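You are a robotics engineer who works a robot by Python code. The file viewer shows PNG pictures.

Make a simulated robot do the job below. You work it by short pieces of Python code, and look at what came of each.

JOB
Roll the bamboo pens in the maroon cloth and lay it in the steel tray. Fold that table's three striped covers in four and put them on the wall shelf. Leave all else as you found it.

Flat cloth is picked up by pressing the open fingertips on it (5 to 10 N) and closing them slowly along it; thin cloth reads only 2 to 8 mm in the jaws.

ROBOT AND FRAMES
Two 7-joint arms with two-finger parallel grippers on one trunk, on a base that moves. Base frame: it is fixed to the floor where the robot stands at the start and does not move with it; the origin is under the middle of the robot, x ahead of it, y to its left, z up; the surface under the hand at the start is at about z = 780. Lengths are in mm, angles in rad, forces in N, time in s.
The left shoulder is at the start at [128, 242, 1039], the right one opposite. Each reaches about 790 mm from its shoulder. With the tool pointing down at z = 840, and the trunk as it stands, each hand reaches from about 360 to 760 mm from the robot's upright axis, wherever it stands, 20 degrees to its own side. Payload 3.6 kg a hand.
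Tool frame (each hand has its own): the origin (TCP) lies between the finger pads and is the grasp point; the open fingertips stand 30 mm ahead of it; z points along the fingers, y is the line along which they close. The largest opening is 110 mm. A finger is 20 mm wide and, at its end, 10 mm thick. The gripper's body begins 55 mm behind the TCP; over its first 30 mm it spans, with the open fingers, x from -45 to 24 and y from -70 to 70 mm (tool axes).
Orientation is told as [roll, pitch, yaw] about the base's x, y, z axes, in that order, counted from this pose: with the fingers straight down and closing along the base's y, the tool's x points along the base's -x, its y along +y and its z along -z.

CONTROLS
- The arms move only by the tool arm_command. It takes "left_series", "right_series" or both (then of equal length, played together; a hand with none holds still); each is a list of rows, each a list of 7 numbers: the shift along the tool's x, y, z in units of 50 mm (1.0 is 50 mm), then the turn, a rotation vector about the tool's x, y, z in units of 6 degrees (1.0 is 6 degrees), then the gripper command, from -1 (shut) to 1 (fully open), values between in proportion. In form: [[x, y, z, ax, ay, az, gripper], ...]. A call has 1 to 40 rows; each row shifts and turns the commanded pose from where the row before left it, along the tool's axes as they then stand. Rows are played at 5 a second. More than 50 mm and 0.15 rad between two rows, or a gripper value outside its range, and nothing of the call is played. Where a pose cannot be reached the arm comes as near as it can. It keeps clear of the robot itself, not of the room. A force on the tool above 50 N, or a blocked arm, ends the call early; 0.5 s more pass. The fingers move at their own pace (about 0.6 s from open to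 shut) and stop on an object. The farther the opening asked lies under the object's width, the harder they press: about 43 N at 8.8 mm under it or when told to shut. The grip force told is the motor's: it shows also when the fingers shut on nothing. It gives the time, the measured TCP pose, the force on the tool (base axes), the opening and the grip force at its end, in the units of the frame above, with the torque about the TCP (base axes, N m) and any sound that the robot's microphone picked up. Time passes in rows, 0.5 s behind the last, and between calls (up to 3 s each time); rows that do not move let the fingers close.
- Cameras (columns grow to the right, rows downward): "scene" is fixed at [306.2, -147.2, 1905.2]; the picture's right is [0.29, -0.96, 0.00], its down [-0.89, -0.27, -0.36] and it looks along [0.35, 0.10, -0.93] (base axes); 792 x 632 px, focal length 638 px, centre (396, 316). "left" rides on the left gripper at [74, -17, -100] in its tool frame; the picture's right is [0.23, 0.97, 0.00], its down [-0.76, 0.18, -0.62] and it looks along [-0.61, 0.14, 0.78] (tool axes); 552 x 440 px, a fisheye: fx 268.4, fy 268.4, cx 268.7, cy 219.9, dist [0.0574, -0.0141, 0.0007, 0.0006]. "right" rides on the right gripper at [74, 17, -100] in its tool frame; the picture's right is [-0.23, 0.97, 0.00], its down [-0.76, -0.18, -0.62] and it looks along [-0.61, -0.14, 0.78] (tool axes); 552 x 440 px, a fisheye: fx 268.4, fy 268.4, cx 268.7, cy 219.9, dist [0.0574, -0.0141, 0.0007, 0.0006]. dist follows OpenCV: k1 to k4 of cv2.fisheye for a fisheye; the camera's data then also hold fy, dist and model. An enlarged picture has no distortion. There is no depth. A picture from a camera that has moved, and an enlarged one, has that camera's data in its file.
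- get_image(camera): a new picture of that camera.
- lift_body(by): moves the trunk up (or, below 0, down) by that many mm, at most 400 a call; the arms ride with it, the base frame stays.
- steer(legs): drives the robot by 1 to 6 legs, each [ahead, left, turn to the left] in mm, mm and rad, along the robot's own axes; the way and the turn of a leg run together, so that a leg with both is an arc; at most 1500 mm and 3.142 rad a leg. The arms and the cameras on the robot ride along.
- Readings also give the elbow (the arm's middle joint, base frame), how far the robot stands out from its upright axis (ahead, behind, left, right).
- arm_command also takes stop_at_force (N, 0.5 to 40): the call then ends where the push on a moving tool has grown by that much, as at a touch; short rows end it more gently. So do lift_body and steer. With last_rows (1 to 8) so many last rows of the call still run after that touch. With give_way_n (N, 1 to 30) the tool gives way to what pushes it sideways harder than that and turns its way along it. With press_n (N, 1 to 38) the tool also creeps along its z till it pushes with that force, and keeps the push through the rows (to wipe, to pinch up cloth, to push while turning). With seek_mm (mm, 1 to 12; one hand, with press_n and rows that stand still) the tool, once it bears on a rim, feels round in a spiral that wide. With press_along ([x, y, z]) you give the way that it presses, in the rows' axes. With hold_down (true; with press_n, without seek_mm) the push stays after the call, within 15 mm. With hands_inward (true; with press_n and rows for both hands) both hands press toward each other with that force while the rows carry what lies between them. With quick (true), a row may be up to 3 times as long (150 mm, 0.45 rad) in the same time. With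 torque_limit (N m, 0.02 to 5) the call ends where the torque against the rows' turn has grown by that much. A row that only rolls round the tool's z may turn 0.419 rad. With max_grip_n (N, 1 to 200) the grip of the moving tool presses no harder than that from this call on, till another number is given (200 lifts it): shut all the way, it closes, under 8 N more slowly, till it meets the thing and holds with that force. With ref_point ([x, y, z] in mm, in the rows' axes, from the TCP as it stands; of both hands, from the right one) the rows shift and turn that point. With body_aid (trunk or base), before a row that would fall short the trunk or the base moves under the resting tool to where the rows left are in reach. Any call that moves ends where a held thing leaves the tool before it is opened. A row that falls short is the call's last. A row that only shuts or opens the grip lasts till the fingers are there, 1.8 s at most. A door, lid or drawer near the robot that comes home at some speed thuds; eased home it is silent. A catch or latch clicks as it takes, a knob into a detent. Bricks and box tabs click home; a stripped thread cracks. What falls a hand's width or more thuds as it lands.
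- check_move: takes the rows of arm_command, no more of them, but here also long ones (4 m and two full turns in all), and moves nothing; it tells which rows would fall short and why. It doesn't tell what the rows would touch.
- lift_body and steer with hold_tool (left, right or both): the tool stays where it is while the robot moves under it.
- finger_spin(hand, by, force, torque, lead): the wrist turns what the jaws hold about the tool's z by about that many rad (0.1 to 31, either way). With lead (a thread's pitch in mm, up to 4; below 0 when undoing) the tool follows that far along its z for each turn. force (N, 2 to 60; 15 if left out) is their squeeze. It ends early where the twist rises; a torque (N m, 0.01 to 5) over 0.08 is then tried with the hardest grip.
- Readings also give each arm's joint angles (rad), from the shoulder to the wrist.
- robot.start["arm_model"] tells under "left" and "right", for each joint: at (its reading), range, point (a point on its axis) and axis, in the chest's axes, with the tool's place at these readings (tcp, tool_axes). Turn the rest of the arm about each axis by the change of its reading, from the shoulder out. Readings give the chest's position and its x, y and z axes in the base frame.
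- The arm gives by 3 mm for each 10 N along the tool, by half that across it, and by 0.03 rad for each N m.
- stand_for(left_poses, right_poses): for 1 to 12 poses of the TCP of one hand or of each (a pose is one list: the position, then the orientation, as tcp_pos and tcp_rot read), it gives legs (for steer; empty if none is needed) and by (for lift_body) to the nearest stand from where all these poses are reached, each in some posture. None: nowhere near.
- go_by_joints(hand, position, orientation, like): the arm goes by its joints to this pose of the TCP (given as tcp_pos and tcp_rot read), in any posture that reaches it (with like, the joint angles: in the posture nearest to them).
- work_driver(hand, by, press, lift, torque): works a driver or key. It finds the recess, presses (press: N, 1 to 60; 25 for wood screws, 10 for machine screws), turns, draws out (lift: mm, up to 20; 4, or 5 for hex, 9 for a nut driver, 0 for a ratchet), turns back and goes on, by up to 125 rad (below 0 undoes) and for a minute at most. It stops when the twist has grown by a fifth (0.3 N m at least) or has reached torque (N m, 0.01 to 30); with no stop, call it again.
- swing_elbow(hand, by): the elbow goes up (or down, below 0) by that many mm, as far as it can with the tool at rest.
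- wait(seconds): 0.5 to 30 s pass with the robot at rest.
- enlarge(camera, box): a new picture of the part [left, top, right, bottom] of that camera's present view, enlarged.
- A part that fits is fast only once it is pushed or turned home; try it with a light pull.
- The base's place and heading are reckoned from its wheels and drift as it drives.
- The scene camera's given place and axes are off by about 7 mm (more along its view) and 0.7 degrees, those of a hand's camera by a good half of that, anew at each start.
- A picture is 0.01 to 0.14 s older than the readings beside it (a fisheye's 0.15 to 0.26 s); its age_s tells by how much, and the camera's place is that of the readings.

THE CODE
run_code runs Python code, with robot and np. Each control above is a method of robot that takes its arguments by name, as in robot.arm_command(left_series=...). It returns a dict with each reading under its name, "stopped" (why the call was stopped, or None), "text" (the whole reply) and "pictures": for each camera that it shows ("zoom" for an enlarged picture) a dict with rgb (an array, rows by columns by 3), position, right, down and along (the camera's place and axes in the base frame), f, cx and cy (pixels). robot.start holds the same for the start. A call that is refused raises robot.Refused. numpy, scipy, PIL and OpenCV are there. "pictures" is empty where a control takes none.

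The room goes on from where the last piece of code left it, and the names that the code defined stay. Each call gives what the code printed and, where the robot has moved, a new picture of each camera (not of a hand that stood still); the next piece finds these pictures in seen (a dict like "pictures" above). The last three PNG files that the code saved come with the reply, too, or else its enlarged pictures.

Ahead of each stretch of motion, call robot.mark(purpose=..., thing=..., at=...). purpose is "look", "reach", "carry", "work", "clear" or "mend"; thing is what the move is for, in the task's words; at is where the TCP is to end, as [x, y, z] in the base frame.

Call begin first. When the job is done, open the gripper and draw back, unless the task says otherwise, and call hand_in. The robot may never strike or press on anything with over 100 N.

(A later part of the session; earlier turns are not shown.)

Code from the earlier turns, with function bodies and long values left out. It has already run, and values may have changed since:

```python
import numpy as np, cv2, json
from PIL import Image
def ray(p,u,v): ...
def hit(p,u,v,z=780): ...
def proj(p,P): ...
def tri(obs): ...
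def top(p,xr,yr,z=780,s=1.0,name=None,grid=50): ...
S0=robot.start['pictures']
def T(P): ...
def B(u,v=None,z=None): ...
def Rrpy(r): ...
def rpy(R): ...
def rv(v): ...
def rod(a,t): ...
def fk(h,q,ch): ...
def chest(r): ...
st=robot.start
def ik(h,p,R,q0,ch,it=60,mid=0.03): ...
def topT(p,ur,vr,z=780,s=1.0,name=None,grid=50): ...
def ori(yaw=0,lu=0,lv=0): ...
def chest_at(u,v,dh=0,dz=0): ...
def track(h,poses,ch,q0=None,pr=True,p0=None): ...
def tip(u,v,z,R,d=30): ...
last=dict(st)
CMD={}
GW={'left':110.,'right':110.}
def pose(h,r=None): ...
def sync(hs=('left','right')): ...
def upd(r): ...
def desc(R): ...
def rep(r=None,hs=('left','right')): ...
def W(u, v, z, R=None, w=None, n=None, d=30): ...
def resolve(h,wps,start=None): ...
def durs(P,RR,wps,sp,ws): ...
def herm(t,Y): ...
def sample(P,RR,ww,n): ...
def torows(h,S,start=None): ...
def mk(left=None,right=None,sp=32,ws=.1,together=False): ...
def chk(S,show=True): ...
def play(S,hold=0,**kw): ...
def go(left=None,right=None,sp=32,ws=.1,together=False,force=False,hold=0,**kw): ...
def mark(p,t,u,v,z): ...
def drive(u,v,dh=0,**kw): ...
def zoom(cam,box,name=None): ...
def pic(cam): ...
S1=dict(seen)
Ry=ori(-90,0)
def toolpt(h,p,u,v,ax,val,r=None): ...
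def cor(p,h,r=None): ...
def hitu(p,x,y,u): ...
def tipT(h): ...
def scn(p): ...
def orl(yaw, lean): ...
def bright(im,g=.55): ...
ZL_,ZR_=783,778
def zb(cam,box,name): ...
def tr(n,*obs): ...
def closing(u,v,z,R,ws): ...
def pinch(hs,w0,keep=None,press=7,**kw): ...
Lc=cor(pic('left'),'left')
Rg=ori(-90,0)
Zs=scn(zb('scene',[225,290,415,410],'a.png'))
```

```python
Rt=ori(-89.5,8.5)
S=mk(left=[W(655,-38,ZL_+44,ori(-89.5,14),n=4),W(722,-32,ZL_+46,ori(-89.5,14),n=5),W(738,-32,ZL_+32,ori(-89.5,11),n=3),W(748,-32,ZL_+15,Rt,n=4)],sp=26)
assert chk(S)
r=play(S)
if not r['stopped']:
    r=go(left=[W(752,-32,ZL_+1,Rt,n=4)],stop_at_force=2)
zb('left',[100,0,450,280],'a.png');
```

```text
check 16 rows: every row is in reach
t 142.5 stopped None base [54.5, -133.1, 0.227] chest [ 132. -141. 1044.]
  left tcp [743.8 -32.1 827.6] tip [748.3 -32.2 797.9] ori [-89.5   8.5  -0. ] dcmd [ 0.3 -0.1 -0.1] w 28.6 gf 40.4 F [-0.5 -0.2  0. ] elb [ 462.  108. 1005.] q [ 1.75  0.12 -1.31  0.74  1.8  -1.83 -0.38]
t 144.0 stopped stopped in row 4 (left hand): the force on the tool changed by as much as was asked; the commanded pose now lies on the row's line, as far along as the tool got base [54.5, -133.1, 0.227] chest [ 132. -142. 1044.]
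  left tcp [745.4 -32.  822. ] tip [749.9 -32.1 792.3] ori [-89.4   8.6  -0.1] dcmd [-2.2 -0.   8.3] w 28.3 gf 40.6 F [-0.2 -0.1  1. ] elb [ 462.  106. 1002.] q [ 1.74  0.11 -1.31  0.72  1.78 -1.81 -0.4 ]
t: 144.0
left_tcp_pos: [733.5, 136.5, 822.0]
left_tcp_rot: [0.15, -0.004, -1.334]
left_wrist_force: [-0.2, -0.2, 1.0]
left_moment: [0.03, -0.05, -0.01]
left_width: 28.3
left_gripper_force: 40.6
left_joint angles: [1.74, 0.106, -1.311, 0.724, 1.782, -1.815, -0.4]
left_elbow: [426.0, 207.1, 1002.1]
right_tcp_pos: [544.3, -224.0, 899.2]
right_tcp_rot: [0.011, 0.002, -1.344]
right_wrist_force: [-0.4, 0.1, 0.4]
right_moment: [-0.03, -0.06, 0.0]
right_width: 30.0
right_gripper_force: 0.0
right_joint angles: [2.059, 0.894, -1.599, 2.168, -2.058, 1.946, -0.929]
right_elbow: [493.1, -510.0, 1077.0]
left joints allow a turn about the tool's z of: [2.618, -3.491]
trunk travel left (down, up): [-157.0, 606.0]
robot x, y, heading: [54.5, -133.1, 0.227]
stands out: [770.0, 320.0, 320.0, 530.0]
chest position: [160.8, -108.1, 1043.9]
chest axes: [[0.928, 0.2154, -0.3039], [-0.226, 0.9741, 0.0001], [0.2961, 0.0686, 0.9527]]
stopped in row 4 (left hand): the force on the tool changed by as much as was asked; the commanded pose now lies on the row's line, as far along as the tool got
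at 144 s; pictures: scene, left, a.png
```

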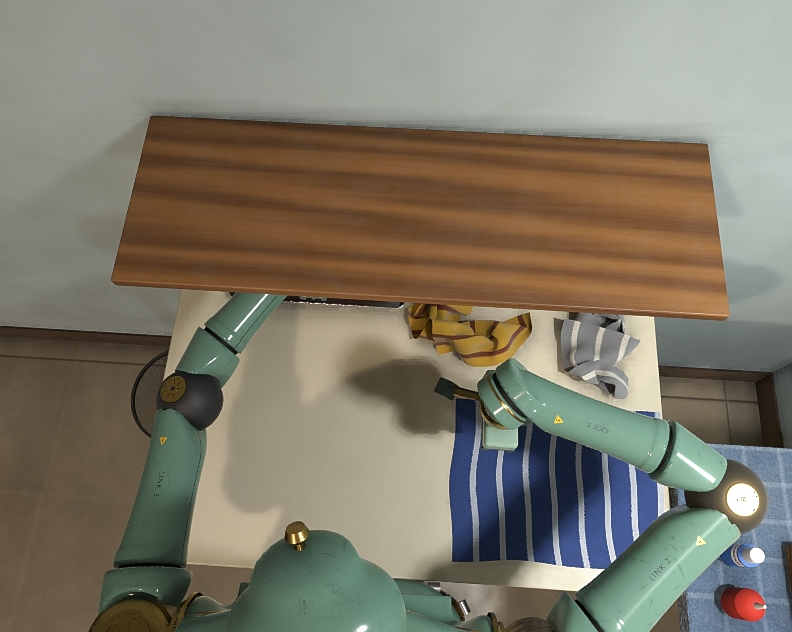

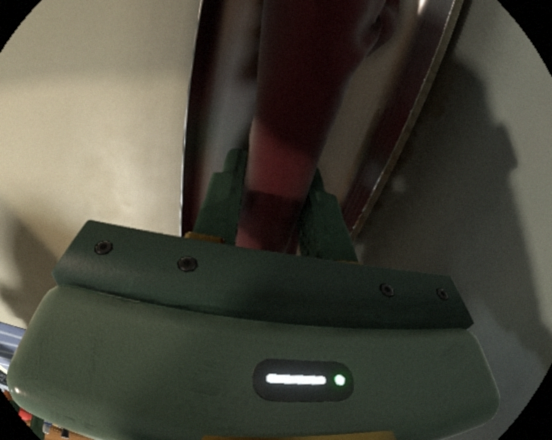

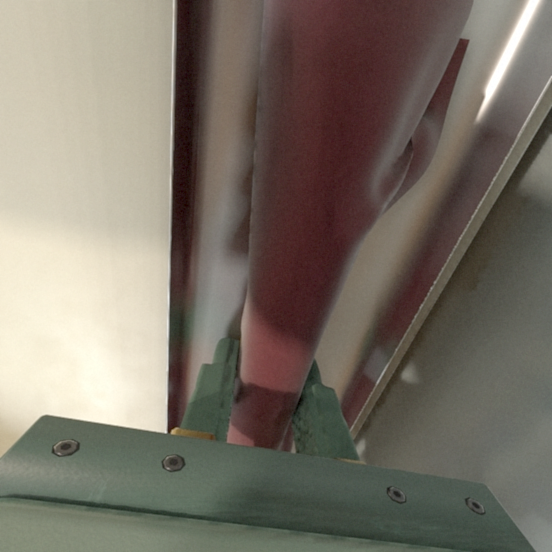

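```python
mark('clear','maroon cloth',640,30,880)
r=go(left=[W(750,-32,792.5,Rt,w=36,n=2),W(751,-32,793.5,Rt,w=44,n=2),W(751,-32,795,Rt,w=54,n=2),W(746,-32,835,ori(-89.5,12),n=5),W(690,20,858,ori(-89.5,30),w=70,n=7)])
zb('left',[120,20,440,300],'a.png');
```

```text
t 149.1 stopped None base [54.5, -133.1, 0.227] chest [ 132. -141. 1044.]
  left tcp [674.4  19.7 883.4] tip [689.5  19.7 857.4] ori [-89.7  30.1  -0. ] dcmd [-0.6 -0.3 -0.6] w 69.5 gf 0.1 F [-0.1  0.1  0.5] elb [ 420.  257. 1002.] q [ 1.72  0.61 -1.32  1.72  1.56 -1.8   0.05]
at 149 s; pictures: scene, left, a.png
```

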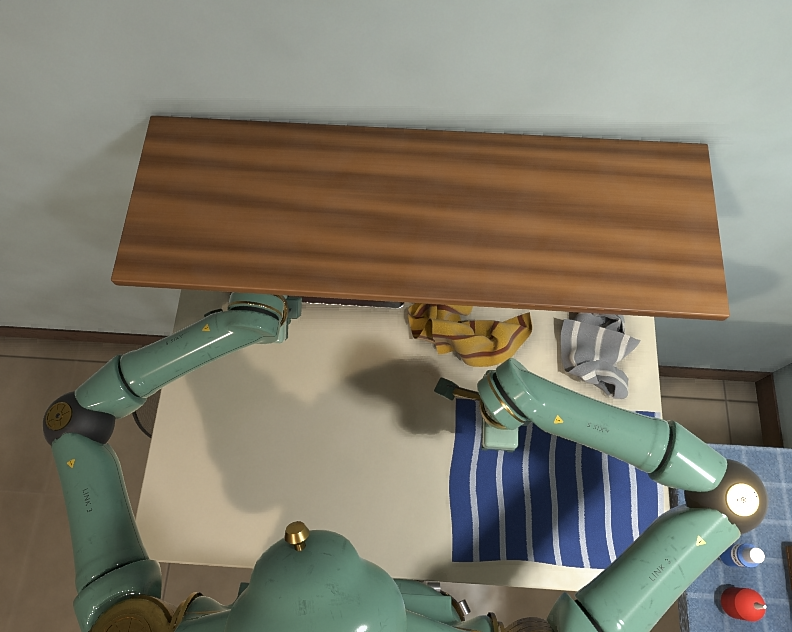

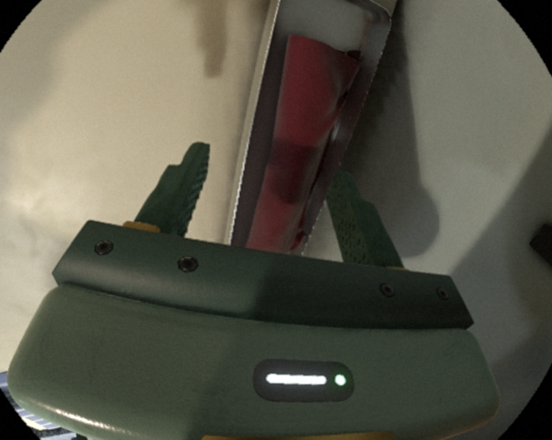

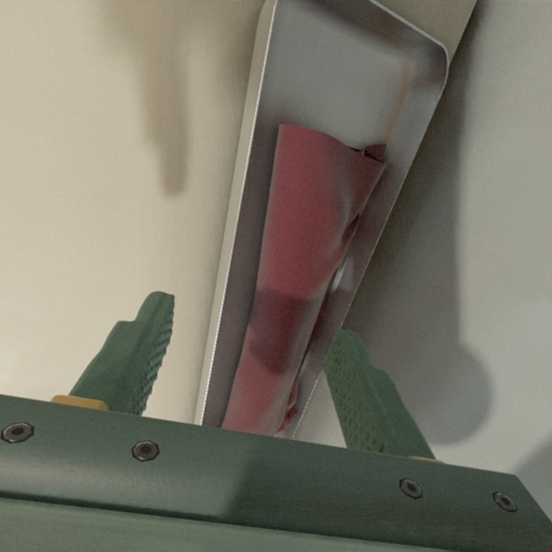

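```python
Zt3=cor(zb('left',[240,10,400,270],'a.png'),'left')
Image.fromarray(bright(topT(Zt3,(680,840),(-190,160),z=795,s=2.8,grid=20))).save('b.png')
Zs=scn(zb('scene',[395,290,665,420],'c.png'))
```

```text
at 149 s; pictures: a.png, b.png, c.png
```

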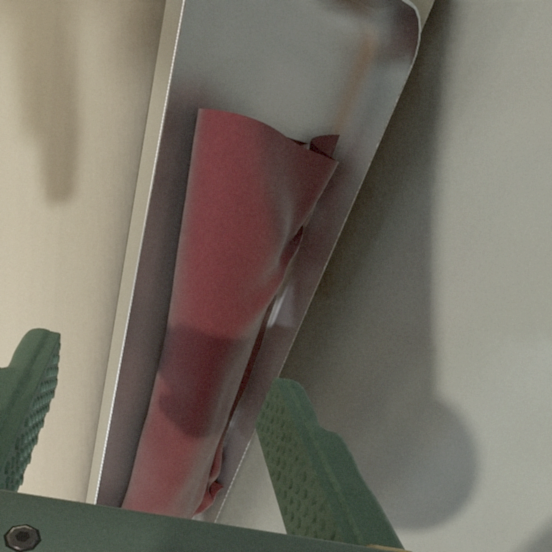

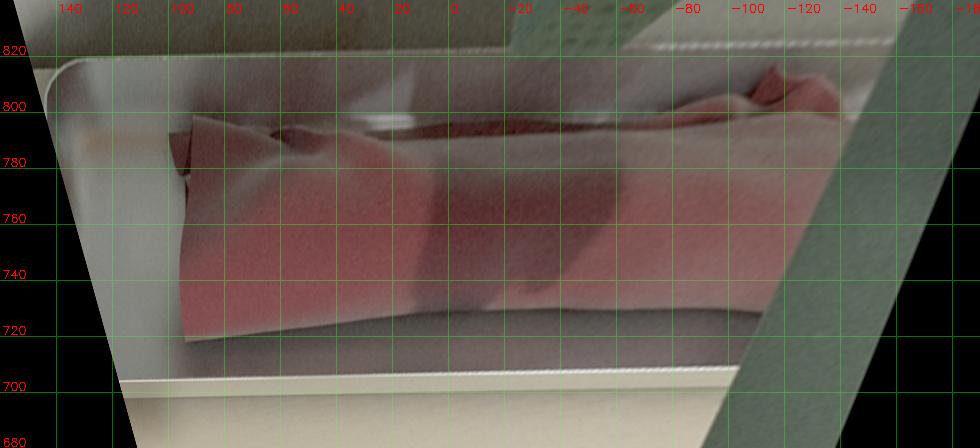

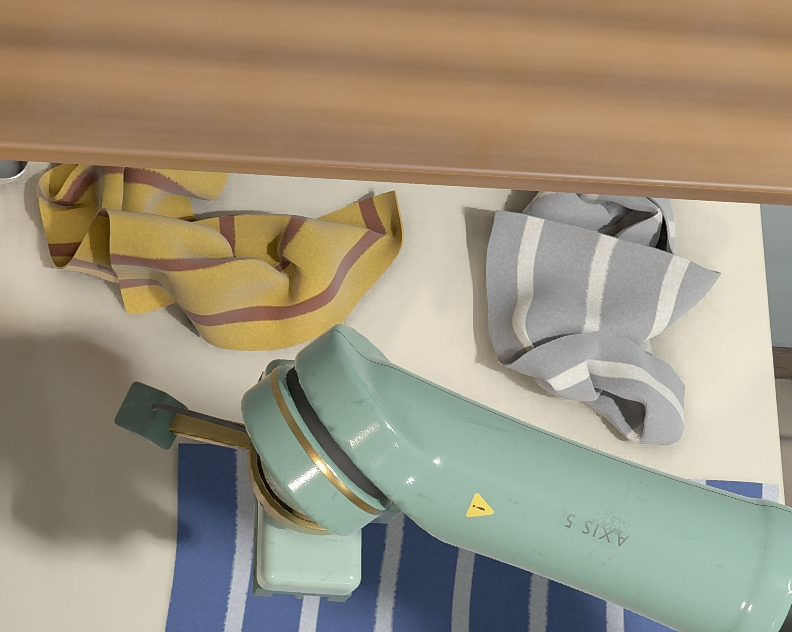

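```python
sc0=scn(S0['scene'])
R0c=cor(S0['right'],'right',st)
Image.fromarray(S0['right']['rgb'][170:340,0:130]).resize((780,1020),Image.BICUBIC).save('a.png')
Image.fromarray(S1['right']['rgb'][90:290,0:130]).resize((650,1000),Image.BICUBIC).save('b.png')
Zq=cor(zb('right',[0,190,200,400],'c.png'),'right')
```

```text
at 149 s; pictures: a.png, b.png, c.png
```

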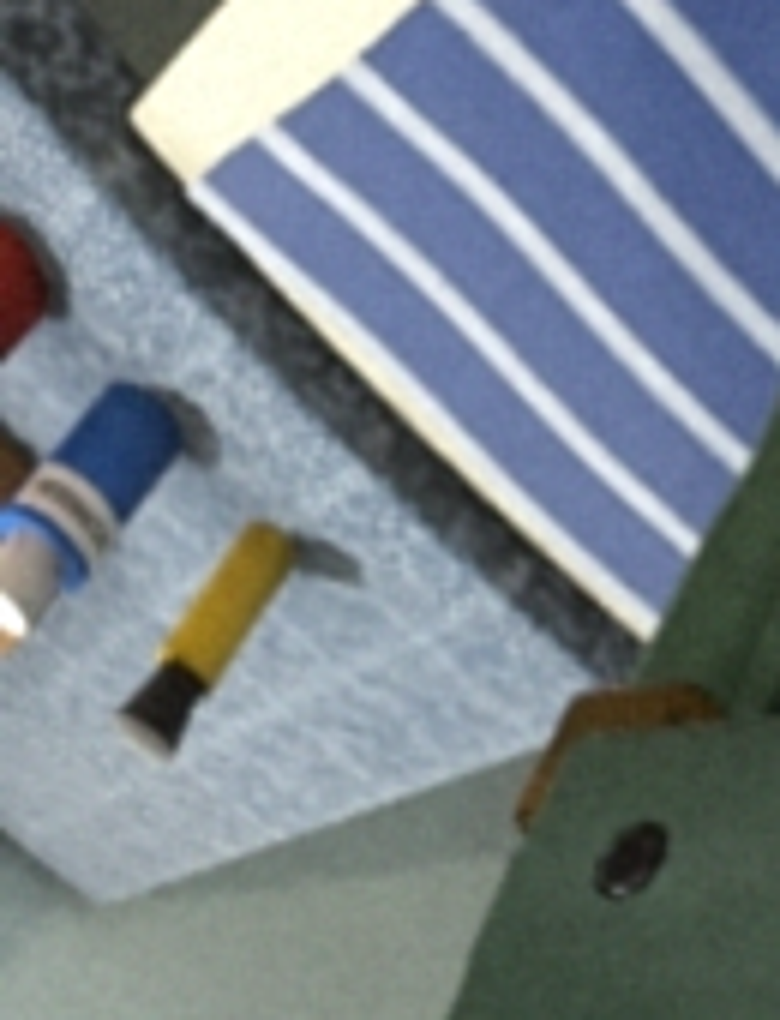

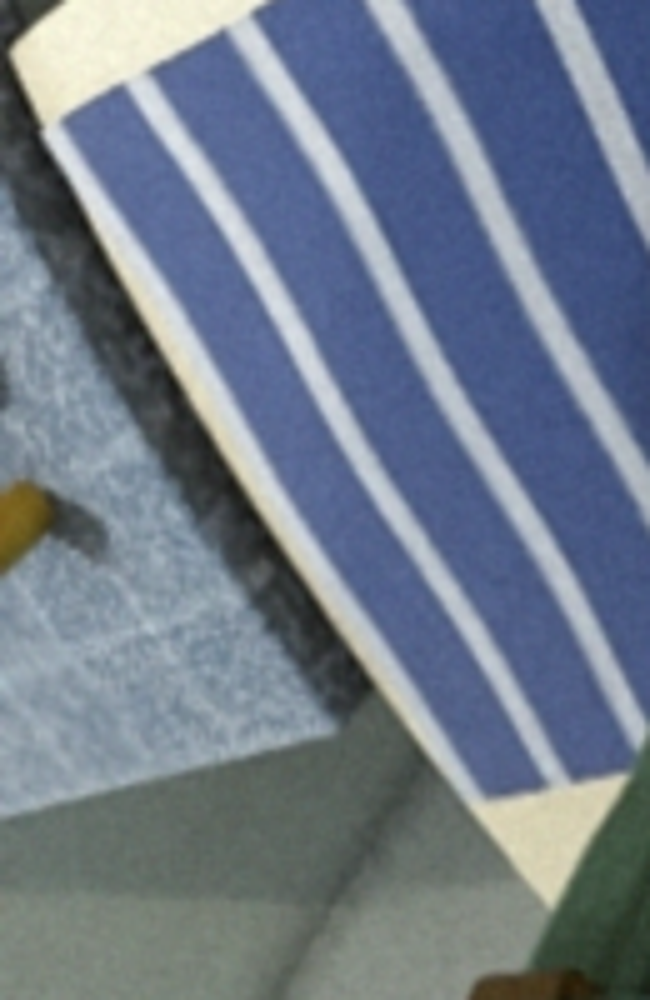

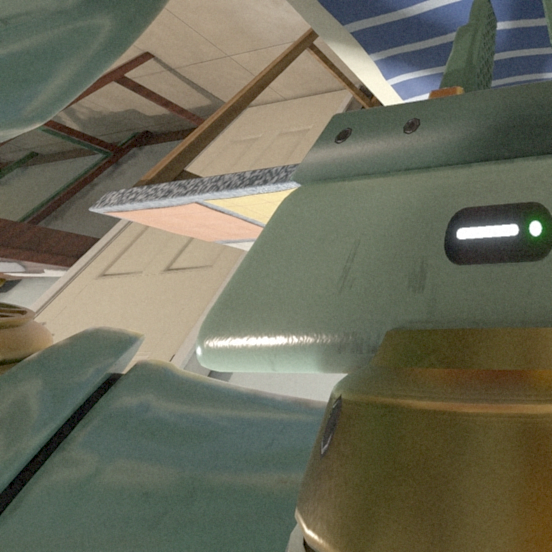

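```python
R1c=dict(S1['right'])
tr('corner',(sc0,673,442),(R1c,67.5,237))
tr('yellow top',(sc0,752,514),(R0c,24,293));tr('yellow base',(sc0,724,516),(R0c,46,259));tr('blue top',(sc0,757,555),(R0c,1,272))
for z in (850,870,890): print(z,'near corner',T(hit(Zq,90,209,z)).round(),'red tip',T(hit(sc0,766,606,z+100)).round())
print('foot',T(hit(Zq,315,33,0)).round(),T(hit(Zq,315,33,150)).round())
```

```text
corner [ 486.7 -669.2  794.3] [3.6 3.6]
yellow top [ 366.7 -746.1  877.7] [4.2 4.2]
yellow base [ 367.8 -746.   789.3] [2.4 2.4]
blue top [ 308.  -746.4  876.7] [4.8 4.8]
850 near corner [-322. -571.  850.] red tip [ 235. -711.  950.]
870 near corner [-211. -529.  870.] red tip [ 235. -700.  970.]
890 near corner [-100. -487.  890.] red tip [ 236. -690.  990.]
foot [-668. -760.    0.] [-493. -686.  150.]
at 149 s; pictures: none, as the robot has not moved
```

```python
for u0,v0 in ((-80,-320),(-95,-330)):
    ch=chest_at(u0,v0);print('== stand',u0,v0)
    qL=track('left',[tip(450,-200,880,ori(-45)),tip(285,-468,783,ori(0)),tip(275,-440,985,ori(0)),tip(285,-330,880,ori(0,0,-10)),tip(285,-235,790,ori(0,0,-25)),
        tip(405,-250,783,ori(-90)),tip(400,-250,960,ori(-90,10)),tip(470,-280,1290,ori(-90,60)),tip(735,-280,1290,ori(-90,70)),tip(600,-280,1152,ori(-90,45))],ch,last['left_joint angles'])
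    qR=track('right',[tip(525,-468,778,ori(0)),tip(515,-440,985,ori(0,10)),tip(525,-330,880,ori(0,5,-10)),tip(525,-235,790,ori(0,0,-25)),
        tip(405,-408,783,ori(-90)),tip(400,-408,960,ori(-90,10)),tip(470,-438,1290,ori(-90,60)),tip(735,-438,1290,ori(-90,70)),tip(600,-438,1152,ori(-90,45))],ch,last['right_joint angles'])
for gap in (165,158,150,140):
    S=mk(left=[W(450,-142+gap/2,850,Ry)],right=[W(450,-142-gap/2,850,Ry)]);print(gap,end=' ');chk(S)
```

```text
== stand -80 -320
left [ 450. -200.  910.] q [ 2.01  0.56 -1.55  1.8   2.37 -2.    1.12] err 0 0.00 w0 elb [ 330.   62. 1077.] wr [ 450. -200. 1100.]
left [ 285. -468.  813.] q [ 2.01 -0.28 -1.78  1.63  2.15 -1.58  2.35] err 0 0.00 w0 elb [ 343. -192. 1070.] wr [ 285. -468. 1003.]
left [ 275. -440. 1015.] q [ 2.43 -0.15 -1.49  1.62  2.71 -1.86  2.37] err 0 0.00 w0 elb [ 311. -153. 1200.] wr [ 275. -440. 1205.]
left [ 285. -325.  910.] q [ 2.14  0.31 -1.59  2.22  2.21 -1.56  2.36] err 0 0.00 w0 elb [ 348.  -10. 1118.] wr [ 285. -292. 1097.]
left [ 285. -222.  817.] q [ 1.7   0.89 -1.6   2.49  1.72 -1.33  1.98] err 2 0.00 w3 elb [267. 147. 998.] wr [ 287. -142.  989.]
left [ 405. -250.  813.] q [ 1.79  0.46 -1.58  1.91  2.08 -1.88  0.49] err 0 0.00 w0 elb [ 345.   33. 1012.] wr [ 405. -250. 1003.]
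left [ 395. -250.  990.] q [ 2.23  0.46 -1.5   1.98  2.45 -2.02  0.63] err 0 0.00 w0 elb [ 326.   35. 1142.] wr [ 362. -250. 1177.]
left [ 444. -280. 1305.] q [ 2.66  0.26 -1.26  1.54  2.11 -2.25  0.45] err 0 0.00 w0 elb [ 266.  -26. 1263.] wr [ 280. -280. 1400.]
left [ 707. -280. 1300.] q [ 2.44 -0.25 -1.18  0.19  1.22 -1.22 -0.73] err 7 0.01 w10 elb [ 297. -182. 1206.] wr [ 522. -277. 1360.]
left [ 579. -280. 1173.] q [ 2.48 -0.38 -1.36  0.05  1.88 -1.87 -0.55] err 62 0.12 w99 elb [ 279. -221. 1202.] wr [ 505. -317. 1355.]
right [ 525. -468.  808.] q [ 1.97  0.49 -1.84  1.48 -1.96  1.62 -2.66] err 0 0.00 w0 elb [ 341. -684. 1056.] wr [ 525. -468.  998.]
right [ 510. -440. 1015.] q [ 2.36  0.47 -1.74  1.55 -1.9   1.88 -2.69] err 0 0.00 w0 elb [ 313. -676. 1170.] wr [ 477. -440. 1202.]
right [ 522. -325.  909.] q [ 2.18  0.01 -1.85  1.18 -1.95  1.89 -2.63] err 0 0.00 w0 elb [ 353. -536. 1123.] wr [ 506. -292. 1096.]
right [ 525. -222.  817.] q [ 1.79 -0.38 -1.61  0.57 -2.68  2.28 -2.98] err 52 0.07 w73 elb [ 330. -418. 1014.] wr [ 520. -201.  993.]
right [ 405. -408.  813.] q [ 1.45  0.45 -1.19  1.95 -2.78  2.39 -1.1 ] err 0 0.00 w54 elb [ 323. -674.  926.] wr [ 405. -408. 1003.]
right [ 395. -408.  990.] q [ 1.86  0.42 -1.07  2.01 -2.74  2.73 -1.2 ] err 0 0.00 w0 elb [ 348. -666. 1046.] wr [ 362. -408. 1177.]
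right [ 444. -438. 1305.] q [ 2.56  0.45 -1.12  1.68 -2.79  2.4  -1.37] err 0 0.00 w0 elb [ 273. -673. 1232.] wr [ 279. -438. 1400.]
right [ 707. -438. 1300.] q [ 2.33  0.04 -1.02  0.61 -2.8   1.41 -1.46] err 0 0.00 w0 elb [ 328. -549. 1188.] wr [ 528. -438. 1365.]
right [ 579. -438. 1173.] q [ 2.2   0.37 -1.13  1.43 -2.8   2.17 -1.4 ] err 0 0.00 w0 elb [ 334. -651. 1145.] wr [ 444. -438. 1308.]
== stand -95 -330
left [ 450. -200.  910.] q [ 2.    0.57 -1.54  1.74  2.37 -2.02  1.07] err 0 0.00 w0 elb [ 314.   54. 1075.] wr [ 450. -200. 1100.]
left [ 285. -468.  813.] q [ 2.   -0.24 -1.78  1.63  2.15 -1.58  2.31] err 0 0.00 w0 elb [ 332. -190. 1069.] wr [ 285. -468. 1003.]
left [ 275. -440. 1015.] q [ 2.42 -0.11 -1.51  1.62  2.7  -1.87  2.34] err 0 0.00 w0 elb [ 300. -152. 1198.] wr [ 275. -440. 1205.]
left [ 285. -325.  910.] q [ 2.13  0.36 -1.59  2.2   2.22 -1.58  2.3 ] err 0 0.00 w0 elb [ 331.   -6. 1113.] wr [ 285. -292. 1097.]
left [ 285. -222.  817.] q [ 1.68  0.93 -1.57  2.46  1.77 -1.33  1.89] err 0 0.00 w0 elb [244. 144. 998.] wr [ 285. -142.  989.]
left [ 405. -250.  813.] q [ 1.77  0.48 -1.56  1.87  2.08 -1.9   0.44] err 0 0.00 w0 elb [ 327.   29. 1008.] wr [ 405. -250. 1003.]
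left [ 395. -250.  990.] q [ 2.21  0.49 -1.49  1.94  2.44 -2.05  0.59] err 0 0.00 w0 elb [ 311.   32. 1134.] wr [ 362. -250. 1177.]
left [ 444. -280. 1305.] q [ 2.62  0.27 -1.24  1.52  2.07 -2.25  0.4 ] err 0 0.00 w0 elb [ 258.  -31. 1254.] wr [ 280. -280. 1400.]
left [ 707. -280. 1300.] q [ 2.42 -0.23 -1.17  0.19  1.21 -1.18 -0.77] err 13 0.02 w20 elb [ 286. -185. 1203.] wr [ 516. -274. 1355.]
left [ 579. -280. 1173.] q [ 2.46 -0.36 -0.94  0.05  1.45 -1.84 -0.6 ] err 58 0.10 w90 elb [ 265. -221. 1208.] wr [ 499. -314. 1352.]
right [ 525. -468.  808.] q [ 1.96  0.43 -1.83  1.38 -1.94  1.63 -2.7 ] err 0 0.00 w0 elb [ 333. -677. 1055.] wr [ 525. -468.  998.]
right [ 510. -440. 1015.] q [ 2.35  0.41 -1.75  1.46 -1.89  1.88 -2.72] err 0 0.00 w0 elb [ 305. -671. 1170.] wr [ 477. -440. 1202.]
right [ 522. -325.  909.] q [ 2.16 -0.06 -1.87  1.05 -1.94  1.9  -2.7 ] err 0 0.00 w0 elb [ 338. -526. 1118.] wr [ 506. -292. 1096.]
right [ 525. -222.  817.] q [ 1.79 -0.38 -1.6   0.53 -2.68  2.24 -2.98] err 67 0.09 w95 elb [ 315. -428. 1014.] wr [ 513. -218.  994.]
right [ 405. -408.  813.] q [ 1.47  0.42 -1.2   1.87 -2.76  2.36 -1.11] err 0 0.00 w76 elb [ 314. -673.  931.] wr [ 405. -408. 1003.]
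right [ 395. -408.  990.] q [ 1.87  0.39 -1.1   1.94 -2.72  2.68 -1.2 ] err 0 0.00 w0 elb [ 336. -667. 1050.] wr [ 362. -408. 1177.]
right [ 444. -438. 1305.] q [ 2.55  0.42 -1.14  1.63 -2.78  2.34 -1.35] err 0 0.00 w0 elb [ 262. -673. 1232.] wr [ 279. -438. 1400.]
right [ 707. -438. 1300.] q [ 2.41 -0.15 -0.91  0.19 -2.78  1.21 -1.55] err 1 0.00 w2 elb [ 292. -502. 1208.] wr [ 527. -438. 1364.]
right [ 579. -438. 1173.] q [ 2.46 -0.26 -1.    0.05 -2.79  1.86 -1.88] err 72 0.13 w111 elb [ 276. -468. 1215.] wr [ 515. -406. 1364.]
165 check 10 rows: every row is in reach
158 check 10 rows: every row is in reach
150 check 10 rows: every row is in reach
140 check 10 rows: every row is in reach
at 149 s; pictures: scene
```

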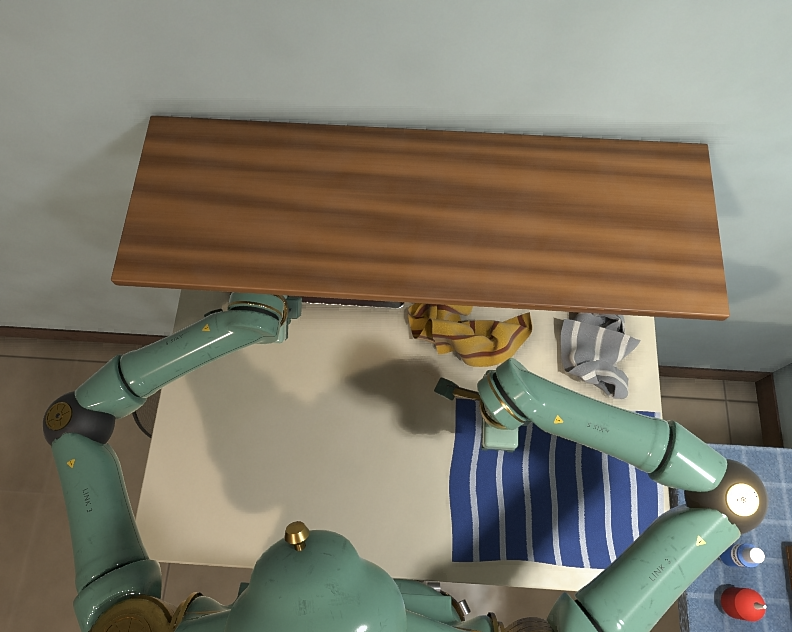

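```python
mark('reach','blue striped cover',577,-160,883)
r=drive(-90,-320)
```

```text
t 151.2 stopped None base [-15.3, -336.0, 0.234] chest [  19. -320. 1044.]
  left tcp [ 561.  -155.   883.8] tip [ 576.  -154.9  857.8] ori [-89.3  30.    0.2] dcmd [0. 0. 0.] w 69.5 gf 0.1 F [-0.3 -0.3  0.8] elb [ 304.   81. 1002.] q [ 1.72  0.61 -1.32  1.72  1.56 -1.8   0.05]
  right tcp [ 368.3 -516.5  899.3] tip [ 368.6 -516.4  869.3] ori [-89.7   0.6   0.1] dcmd [0. 0. 0.] w 30.0 gf 0.0 F [-0.4  0.2  0.2] elb [ 256. -785. 1077.] q [ 2.06  0.89 -1.6   2.17 -2.06  1.95 -0.93]
at 151 s; pictures: scene, right, left
```

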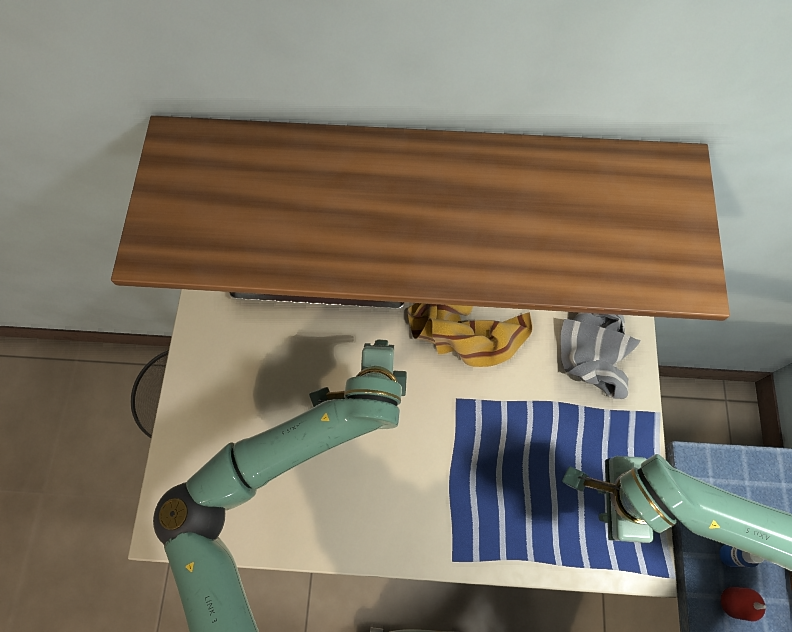

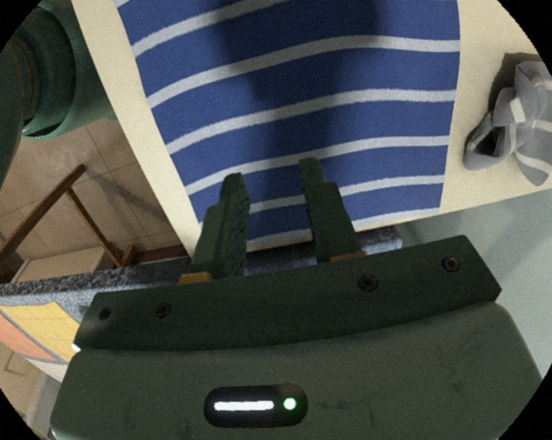

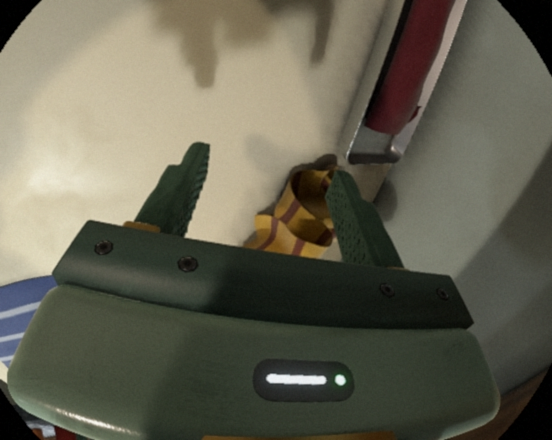

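```python
zb('left',[340,0,480,180],'c.png')
Zs=scn(zoom('scene',[440,385,680,590]))
topT(Zs,(230,570),(-680,-260),z=782,s=2.4,grid=20,name='a.png')
Rc=cor(seen['right'],'right');Lc=cor(seen['left'],'left')
topT(Rc,(230,570),(-680,-260),z=778,s=2.4,grid=20,name='b.png');
```

```text
at 151 s; pictures: c.png, a.png, b.png
```

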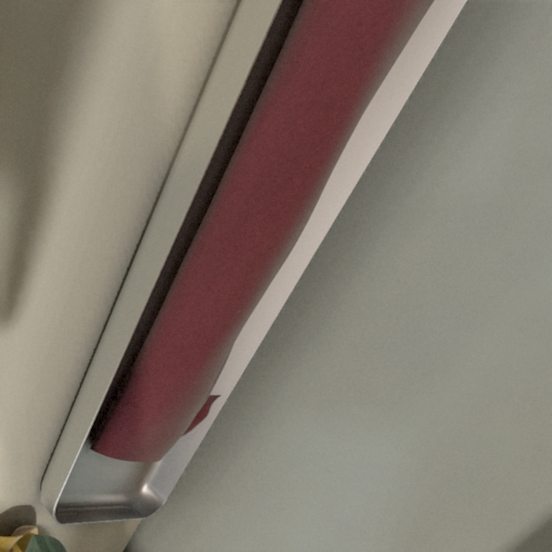

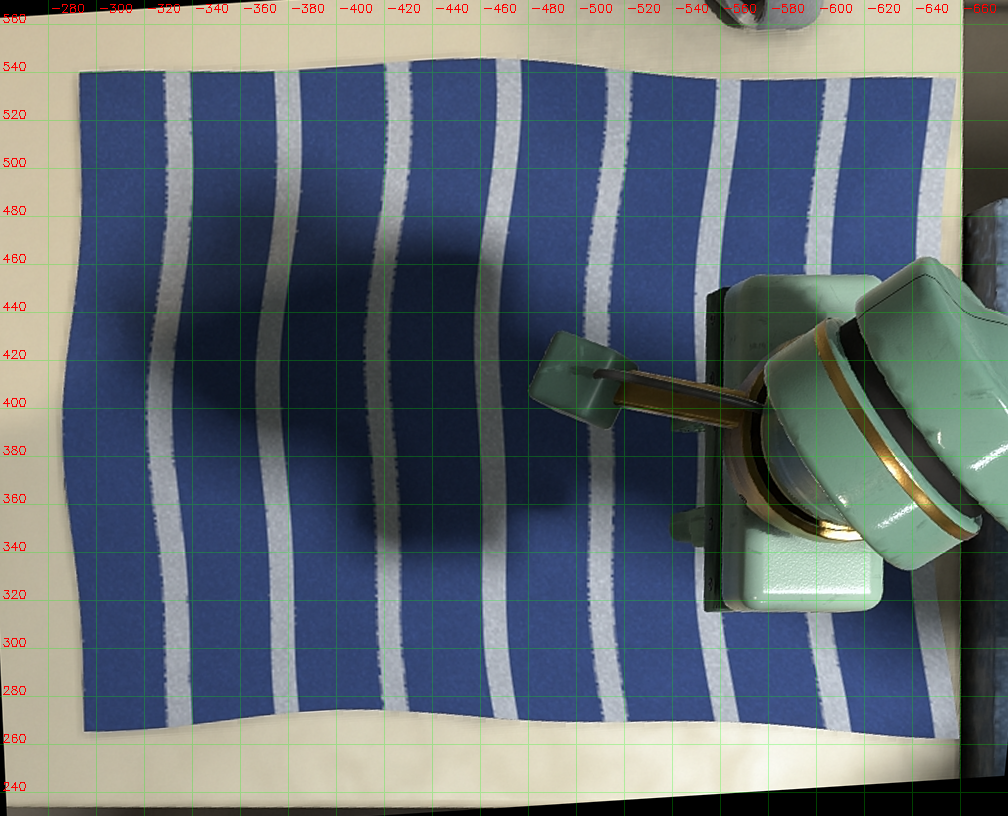

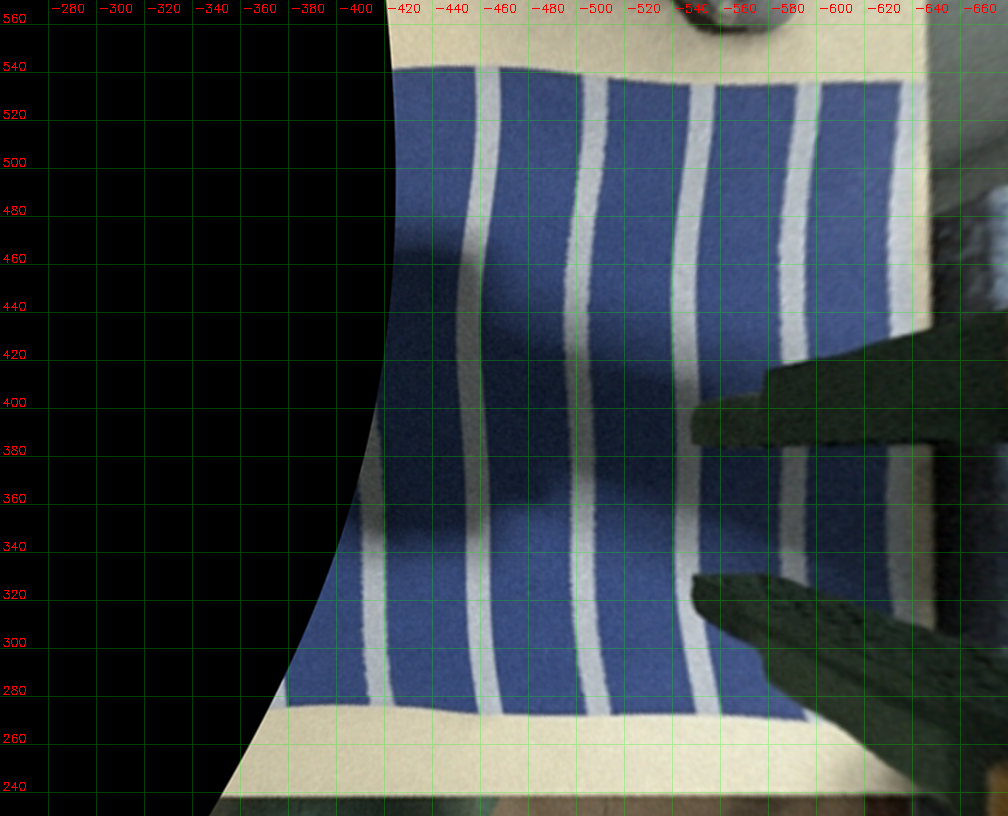

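```python
mark('reach','blue striped cover',531,-468,830)
R0_=ori(0)
S=mk(left=[W(440,-220,865,ori(-55,14),w=30),W(310,-400,845,ori(-10,0)),W(286,-468,808,R0_,n=5)],
     right=[W(480,-500,845,ori(-40,0),w=30),W(530,-468,803,R0_)],ws=.125)
print([round(np.linalg.norm((a[0]-b[0])[:2])) for a,b in zip(S['left'],S['right'])])
assert chk(S)
r=play(S)
```

```text
[404, 388, 366, 343, 320, 301, 286, 270, 251, 235, 224, 222, 225, 229, 232, 235, 239, 243, 244]
check 19 rows: every row is in reach
t 155.4 stopped None base [-15.3, -336.0, 0.234] chest [  20. -320. 1044.]
  left tcp [ 286.7 -468.1  837.7] tip [ 286.7 -468.1  807.7] ori [0.2 0.  0. ] dcmd [ 0.7 -0.1 -0.3] w 30.4 gf 0.0 F [-0.2  0.1  0.6] elb [ 325. -187. 1085.] q [ 2.05 -0.27 -1.74  1.58  2.23 -1.62  2.3 ]
  right tcp [ 529.7 -467.6  833. ] tip [ 529.6 -467.6  803. ] ori [ 0.  -0.1  0.1] dcmd [-0.3  0.4  0. ] w 30.0 gf 0.0 F [-0.3  0.1  0.2] elb [ 330. -673. 1069.] q [ 2.01  0.46 -1.83  1.39 -1.93  1.68 -2.75]
at 155 s; pictures: scene, right, left
```

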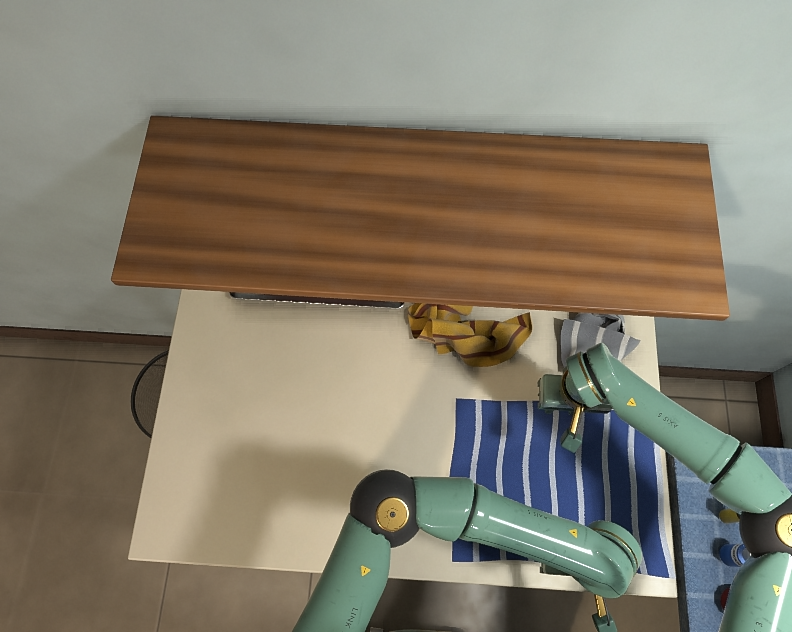

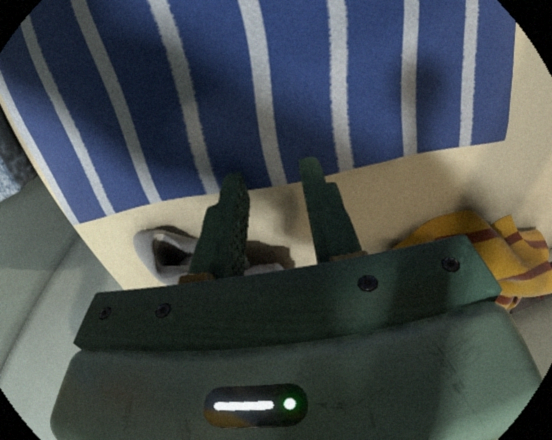

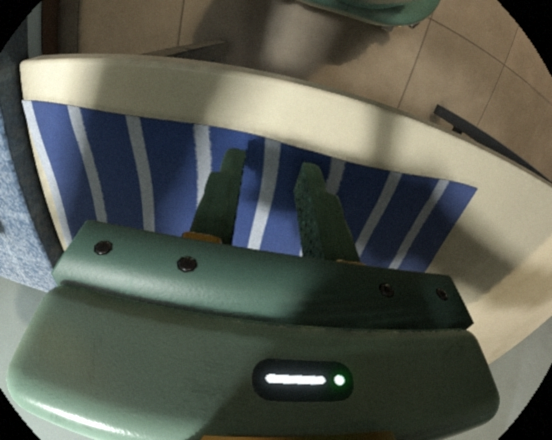

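```python
Rc=cor(seen['right'],'right');Lc=cor(seen['left'],'left')
print('L',[T(hit(Lc,*x,783.5)).round(1) for x in [(23,100),(266,138),(476,188)]])
print('R',[T(hit(Rc,*x,778.5)).round(1) for x in [(80,223),(271,187),(506,139)]])
```

```text
L [array([ 271.3, -654.8,  783.5]), array([ 275.4, -474.4,  783.5]), array([ 266.4, -300.9,  783.5])]
R [array([ 537.8, -639.2,  778.5]), array([ 544.4, -474.4,  778.5]), array([ 536.9, -294.6,  778.5])]
at 155 s; pictures: none, as the robot has not moved
```

```python
mark('work','blue striped cover',520,-300,815)
r=go(left=[W(287,-474.5,ZL_+2,R0_,n=4)],right=[W(532,-474.5,ZR_+2,R0_,n=4)])
r=pinch(('left','right'),30)
r=go(left=[W(285,-475,ZL_+45,R0_,n=5)],right=[W(530,-475,ZR_+45,ori(0,2),n=5)])
```

```text
t 156.6 stopped None base [-15.3, -336.0, 0.234] chest [  19. -320. 1044.]
  left tcp [ 287.2 -474.7  814.5] tip [ 287.2 -474.7  784.5] ori [0.1 0.  0. ] dcmd [ 0.2 -0.2 -0.5] w 30.4 gf 0.0 F [-0.1  0.2  0.4] elb [ 324. -195. 1069.] q [ 2.   -0.3  -1.77  1.54  2.17 -1.59  2.28]
  right tcp [ 532.8 -474.4  810. ] tip [ 532.8 -474.4  780. ] ori [ 0.  -0.1  0.1] dcmd [0.8 0.1 0. ] w 30.0 gf 0.1 F [-0.4  0.2  0.2] elb [ 331. -675. 1056.] q [ 1.97  0.47 -1.84  1.37 -1.94  1.63 -2.75]
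t 164.2 stopped None base [-15.3, -336.0, 0.234] chest [  18. -319. 1044.]
  left tcp [ 287.  -474.3  813.1] tip [ 287.2 -474.4  783.1] ori [ 0.1  0.5 -0.2] dcmd [0. 0. 0.] w 3.1 gf 5.1 F [ 0.7 -0.2  5.9] elb [ 324. -195. 1069.] q [ 2.   -0.3  -1.78  1.55  2.16 -1.58  2.29]
  right tcp [ 531.7 -473.3  807.3] tip [ 531.7 -473.2  777.3] ori [0.  0.2 0.3] dcmd [0. 0. 0.] w 0.0 gf 32.8 F [-2.1  1.   7.8] elb [ 331. -675. 1054.] q [ 1.96  0.47 -1.83  1.38 -1.94  1.62 -2.74]
t 165.7 stopped None base [-15.3, -336.0, 0.234] chest [  19. -319. 1044.]
  left tcp [ 285.3 -475.5  858. ] tip [ 285.  -475.3  828. ] ori [ 0.  -0.6  0.2] dcmd [ 0.3 -0.5  0. ] w 1.3 gf 43.0 F [-0.1 -0.1  0.4] elb [ 321. -193. 1098.] q [ 2.1  -0.29 -1.71  1.54  2.3  -1.65  2.29]
  right tcp [ 529.9 -476.   853.6] tip [ 530.8 -476.1  823.6] ori [-0.1  1.8 -0.2] dcmd [ 1.  -1.   0.6] w 0.0 gf 33.6 F [-0.1  0.   0.2] elb [ 325. -682. 1082.] q [ 2.06  0.5  -1.83  1.43 -1.93  1.69 -2.74]
at 166 s; pictures: scene, right, left
```

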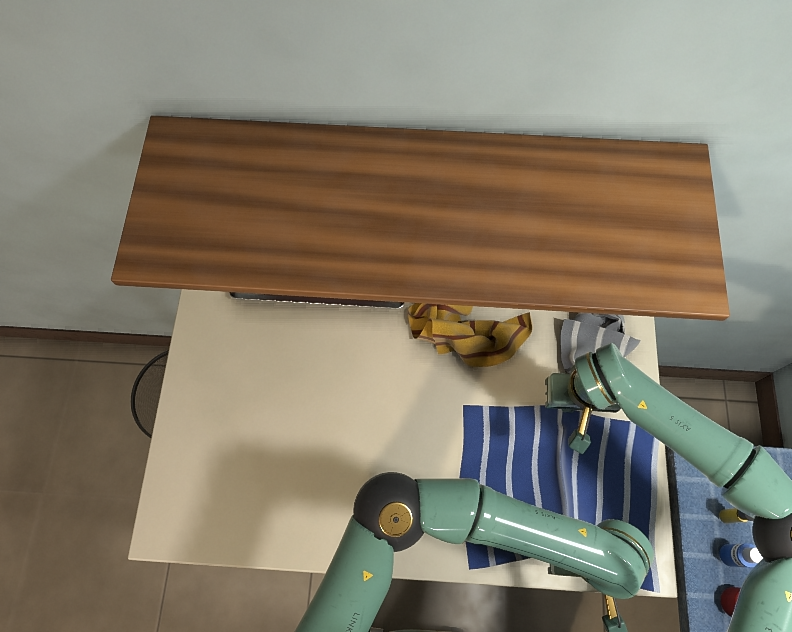

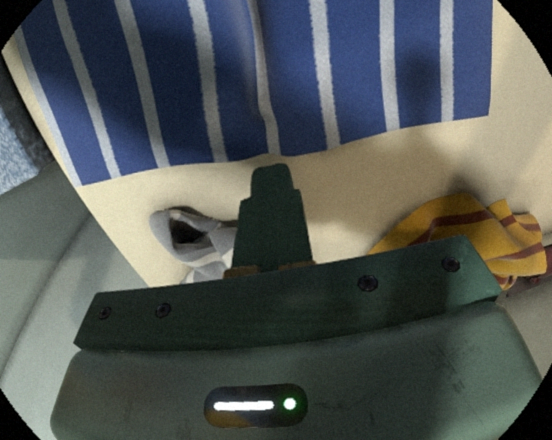

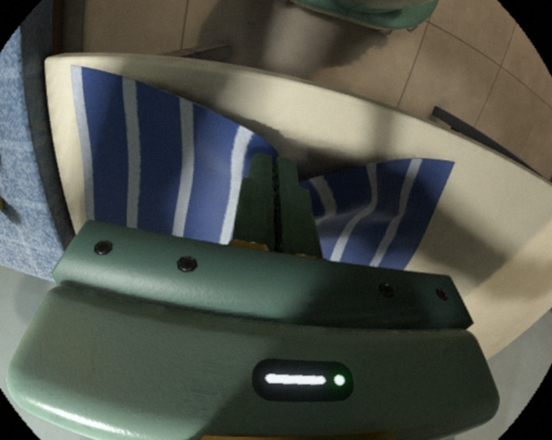

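```python
mark('mend','blue striped cover',524,-474,810)
r=go(left=[W(285,-475,ZL_+6,R0_,n=5)],right=[W(524,-474,ZR_+22,R0_,w=40,n=5)])
Rc=cor(pic('right'),'right')
topT(Rc,(440,570),(-680,-260),z=778.5,s=2.4,grid=20,name='a.png');zb('right',[180,60,370,250],'b.png');
```

```text
t 166.9 stopped None base [-15.3, -336.0, 0.234] chest [  19. -320. 1044.]
  left tcp [ 285.6 -475.4  818.8] tip [ 285.3 -475.3  788.8] ori [ 0.  -0.6  0.3] dcmd [ 0.6 -0.4 -0.2] w 1.3 gf 43.2 F [-0.4  0.1  0.8] elb [ 324. -196. 1074.] q [ 2.02 -0.3  -1.77  1.54  2.2  -1.59  2.27]
  right tcp [ 525.2 -474.8  830.7] tip [ 525.2 -475.   800.7] ori [-0.1 -0.  -0.3] dcmd [ 1.2 -0.8  0.7] w 39.9 gf 0.0 F [-0.4  0.2  0.4] elb [ 327. -680. 1070.] q [ 2.01  0.49 -1.84  1.42 -1.93  1.67 -2.73]
at 167 s; pictures: scene, right, left, a.png, b.png
```

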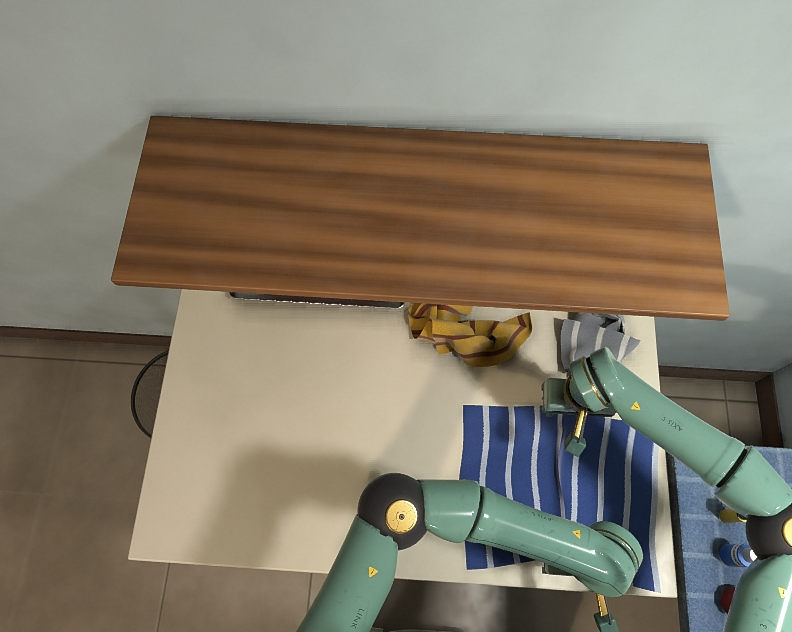

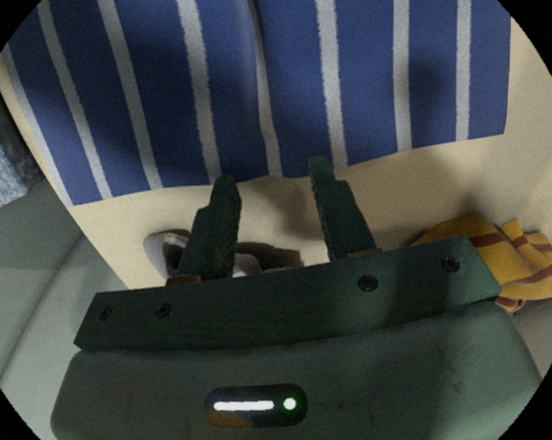

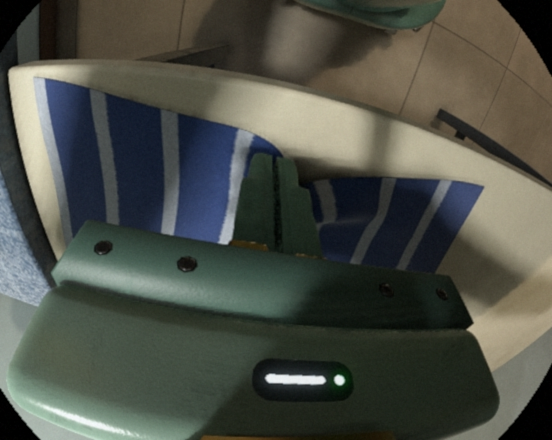

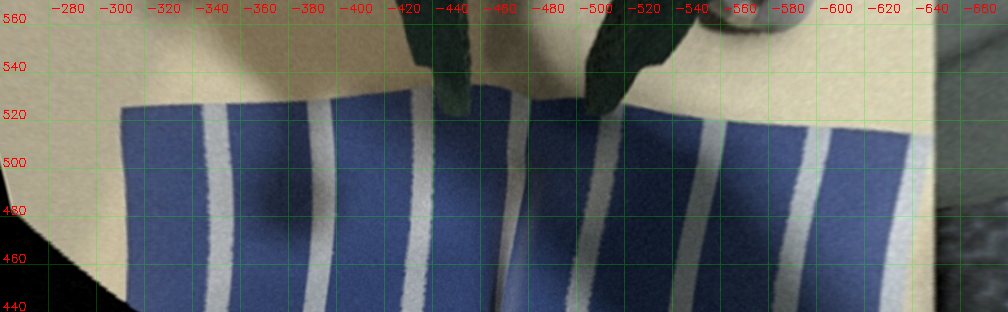

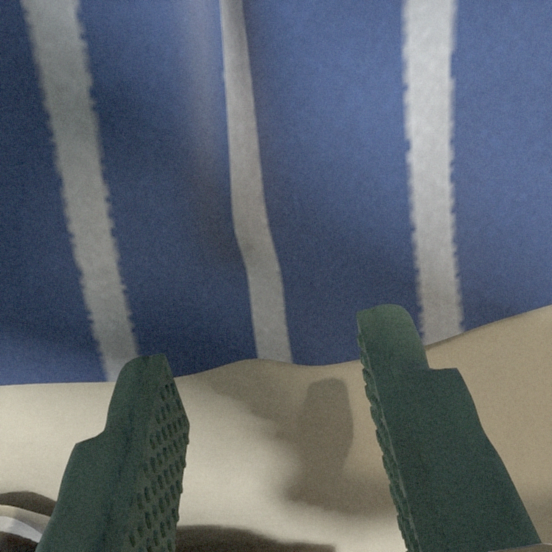

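```python
def pinch(hs,w0,keep=None,press=7,**kw):
    w0=w0 if isinstance(w0,dict) else {h:w0 for h in hs};ser={};n=int(max(1,round((max(w0.values())-10)/5.5)))
    for h in hs:
        ws=list(np.linspace(w0[h],10,n+1)[1:])+[0,0,0]
        k=(keep or {}).get(h,0);rows=[[0,0,0,0,0,0,w0[h]/55-1]]*2;wp=w0[h]
        for i,w in enumerate(ws):
            dy=k*(wp-max(w,3))/2 if k else (0.2 if i<=n else 0)
            rows.append([0,float(dy/50),0,0,0,0,float(w/55-1)]);wp=max(w,3)
        ser[h+'_series']=rows;GW[h]=0
    r=upd(robot.arm_command(**ser,press_n=press,**kw));sync(hs);rep(r,hs)
    for h in hs:
        p,R=CMD[h];F=np.array(r[h+'_wrist_force']);CMD[h]=(p-0.43*(F@R[:,2])*R[:,2],R)
    return r
r=go(right=[W(514,-479,ZR_+2,R0_,n=4)])
r=pinch(('right',),40,press=6)
zb('right',[180,60,370,250],'b.png');
```

```text
t 168.2 stopped None base [-15.3, -336.0, 0.234] chest [  19. -320. 1044.]
  right tcp [ 514.7 -480.4  810.2] tip [ 514.7 -480.6  780.2] ori [-0.1 -0.  -0.3] dcmd [ 0.7 -1.4  0.2] w 39.9 gf 0.1 F [-0.3 -0.   0.3] elb [ 324. -690. 1059.] q [ 1.98  0.52 -1.85  1.48 -1.95  1.62 -2.68]
t 171.6 stopped None base [-15.3, -336.0, 0.234] chest [  19. -319. 1044.]
  right tcp [ 514.4 -478.8  807.3] tip [ 514.4 -478.8  777.3] ori [ 0.   0.1 -0.1] dcmd [0. 0. 0.] w 2.3 gf 41.0 F [0.2 0.4 6. ] elb [ 324. -689. 1057.] q [ 1.97  0.52 -1.84  1.48 -1.95  1.61 -2.68]
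at 172 s; pictures: scene, right, b.png
```

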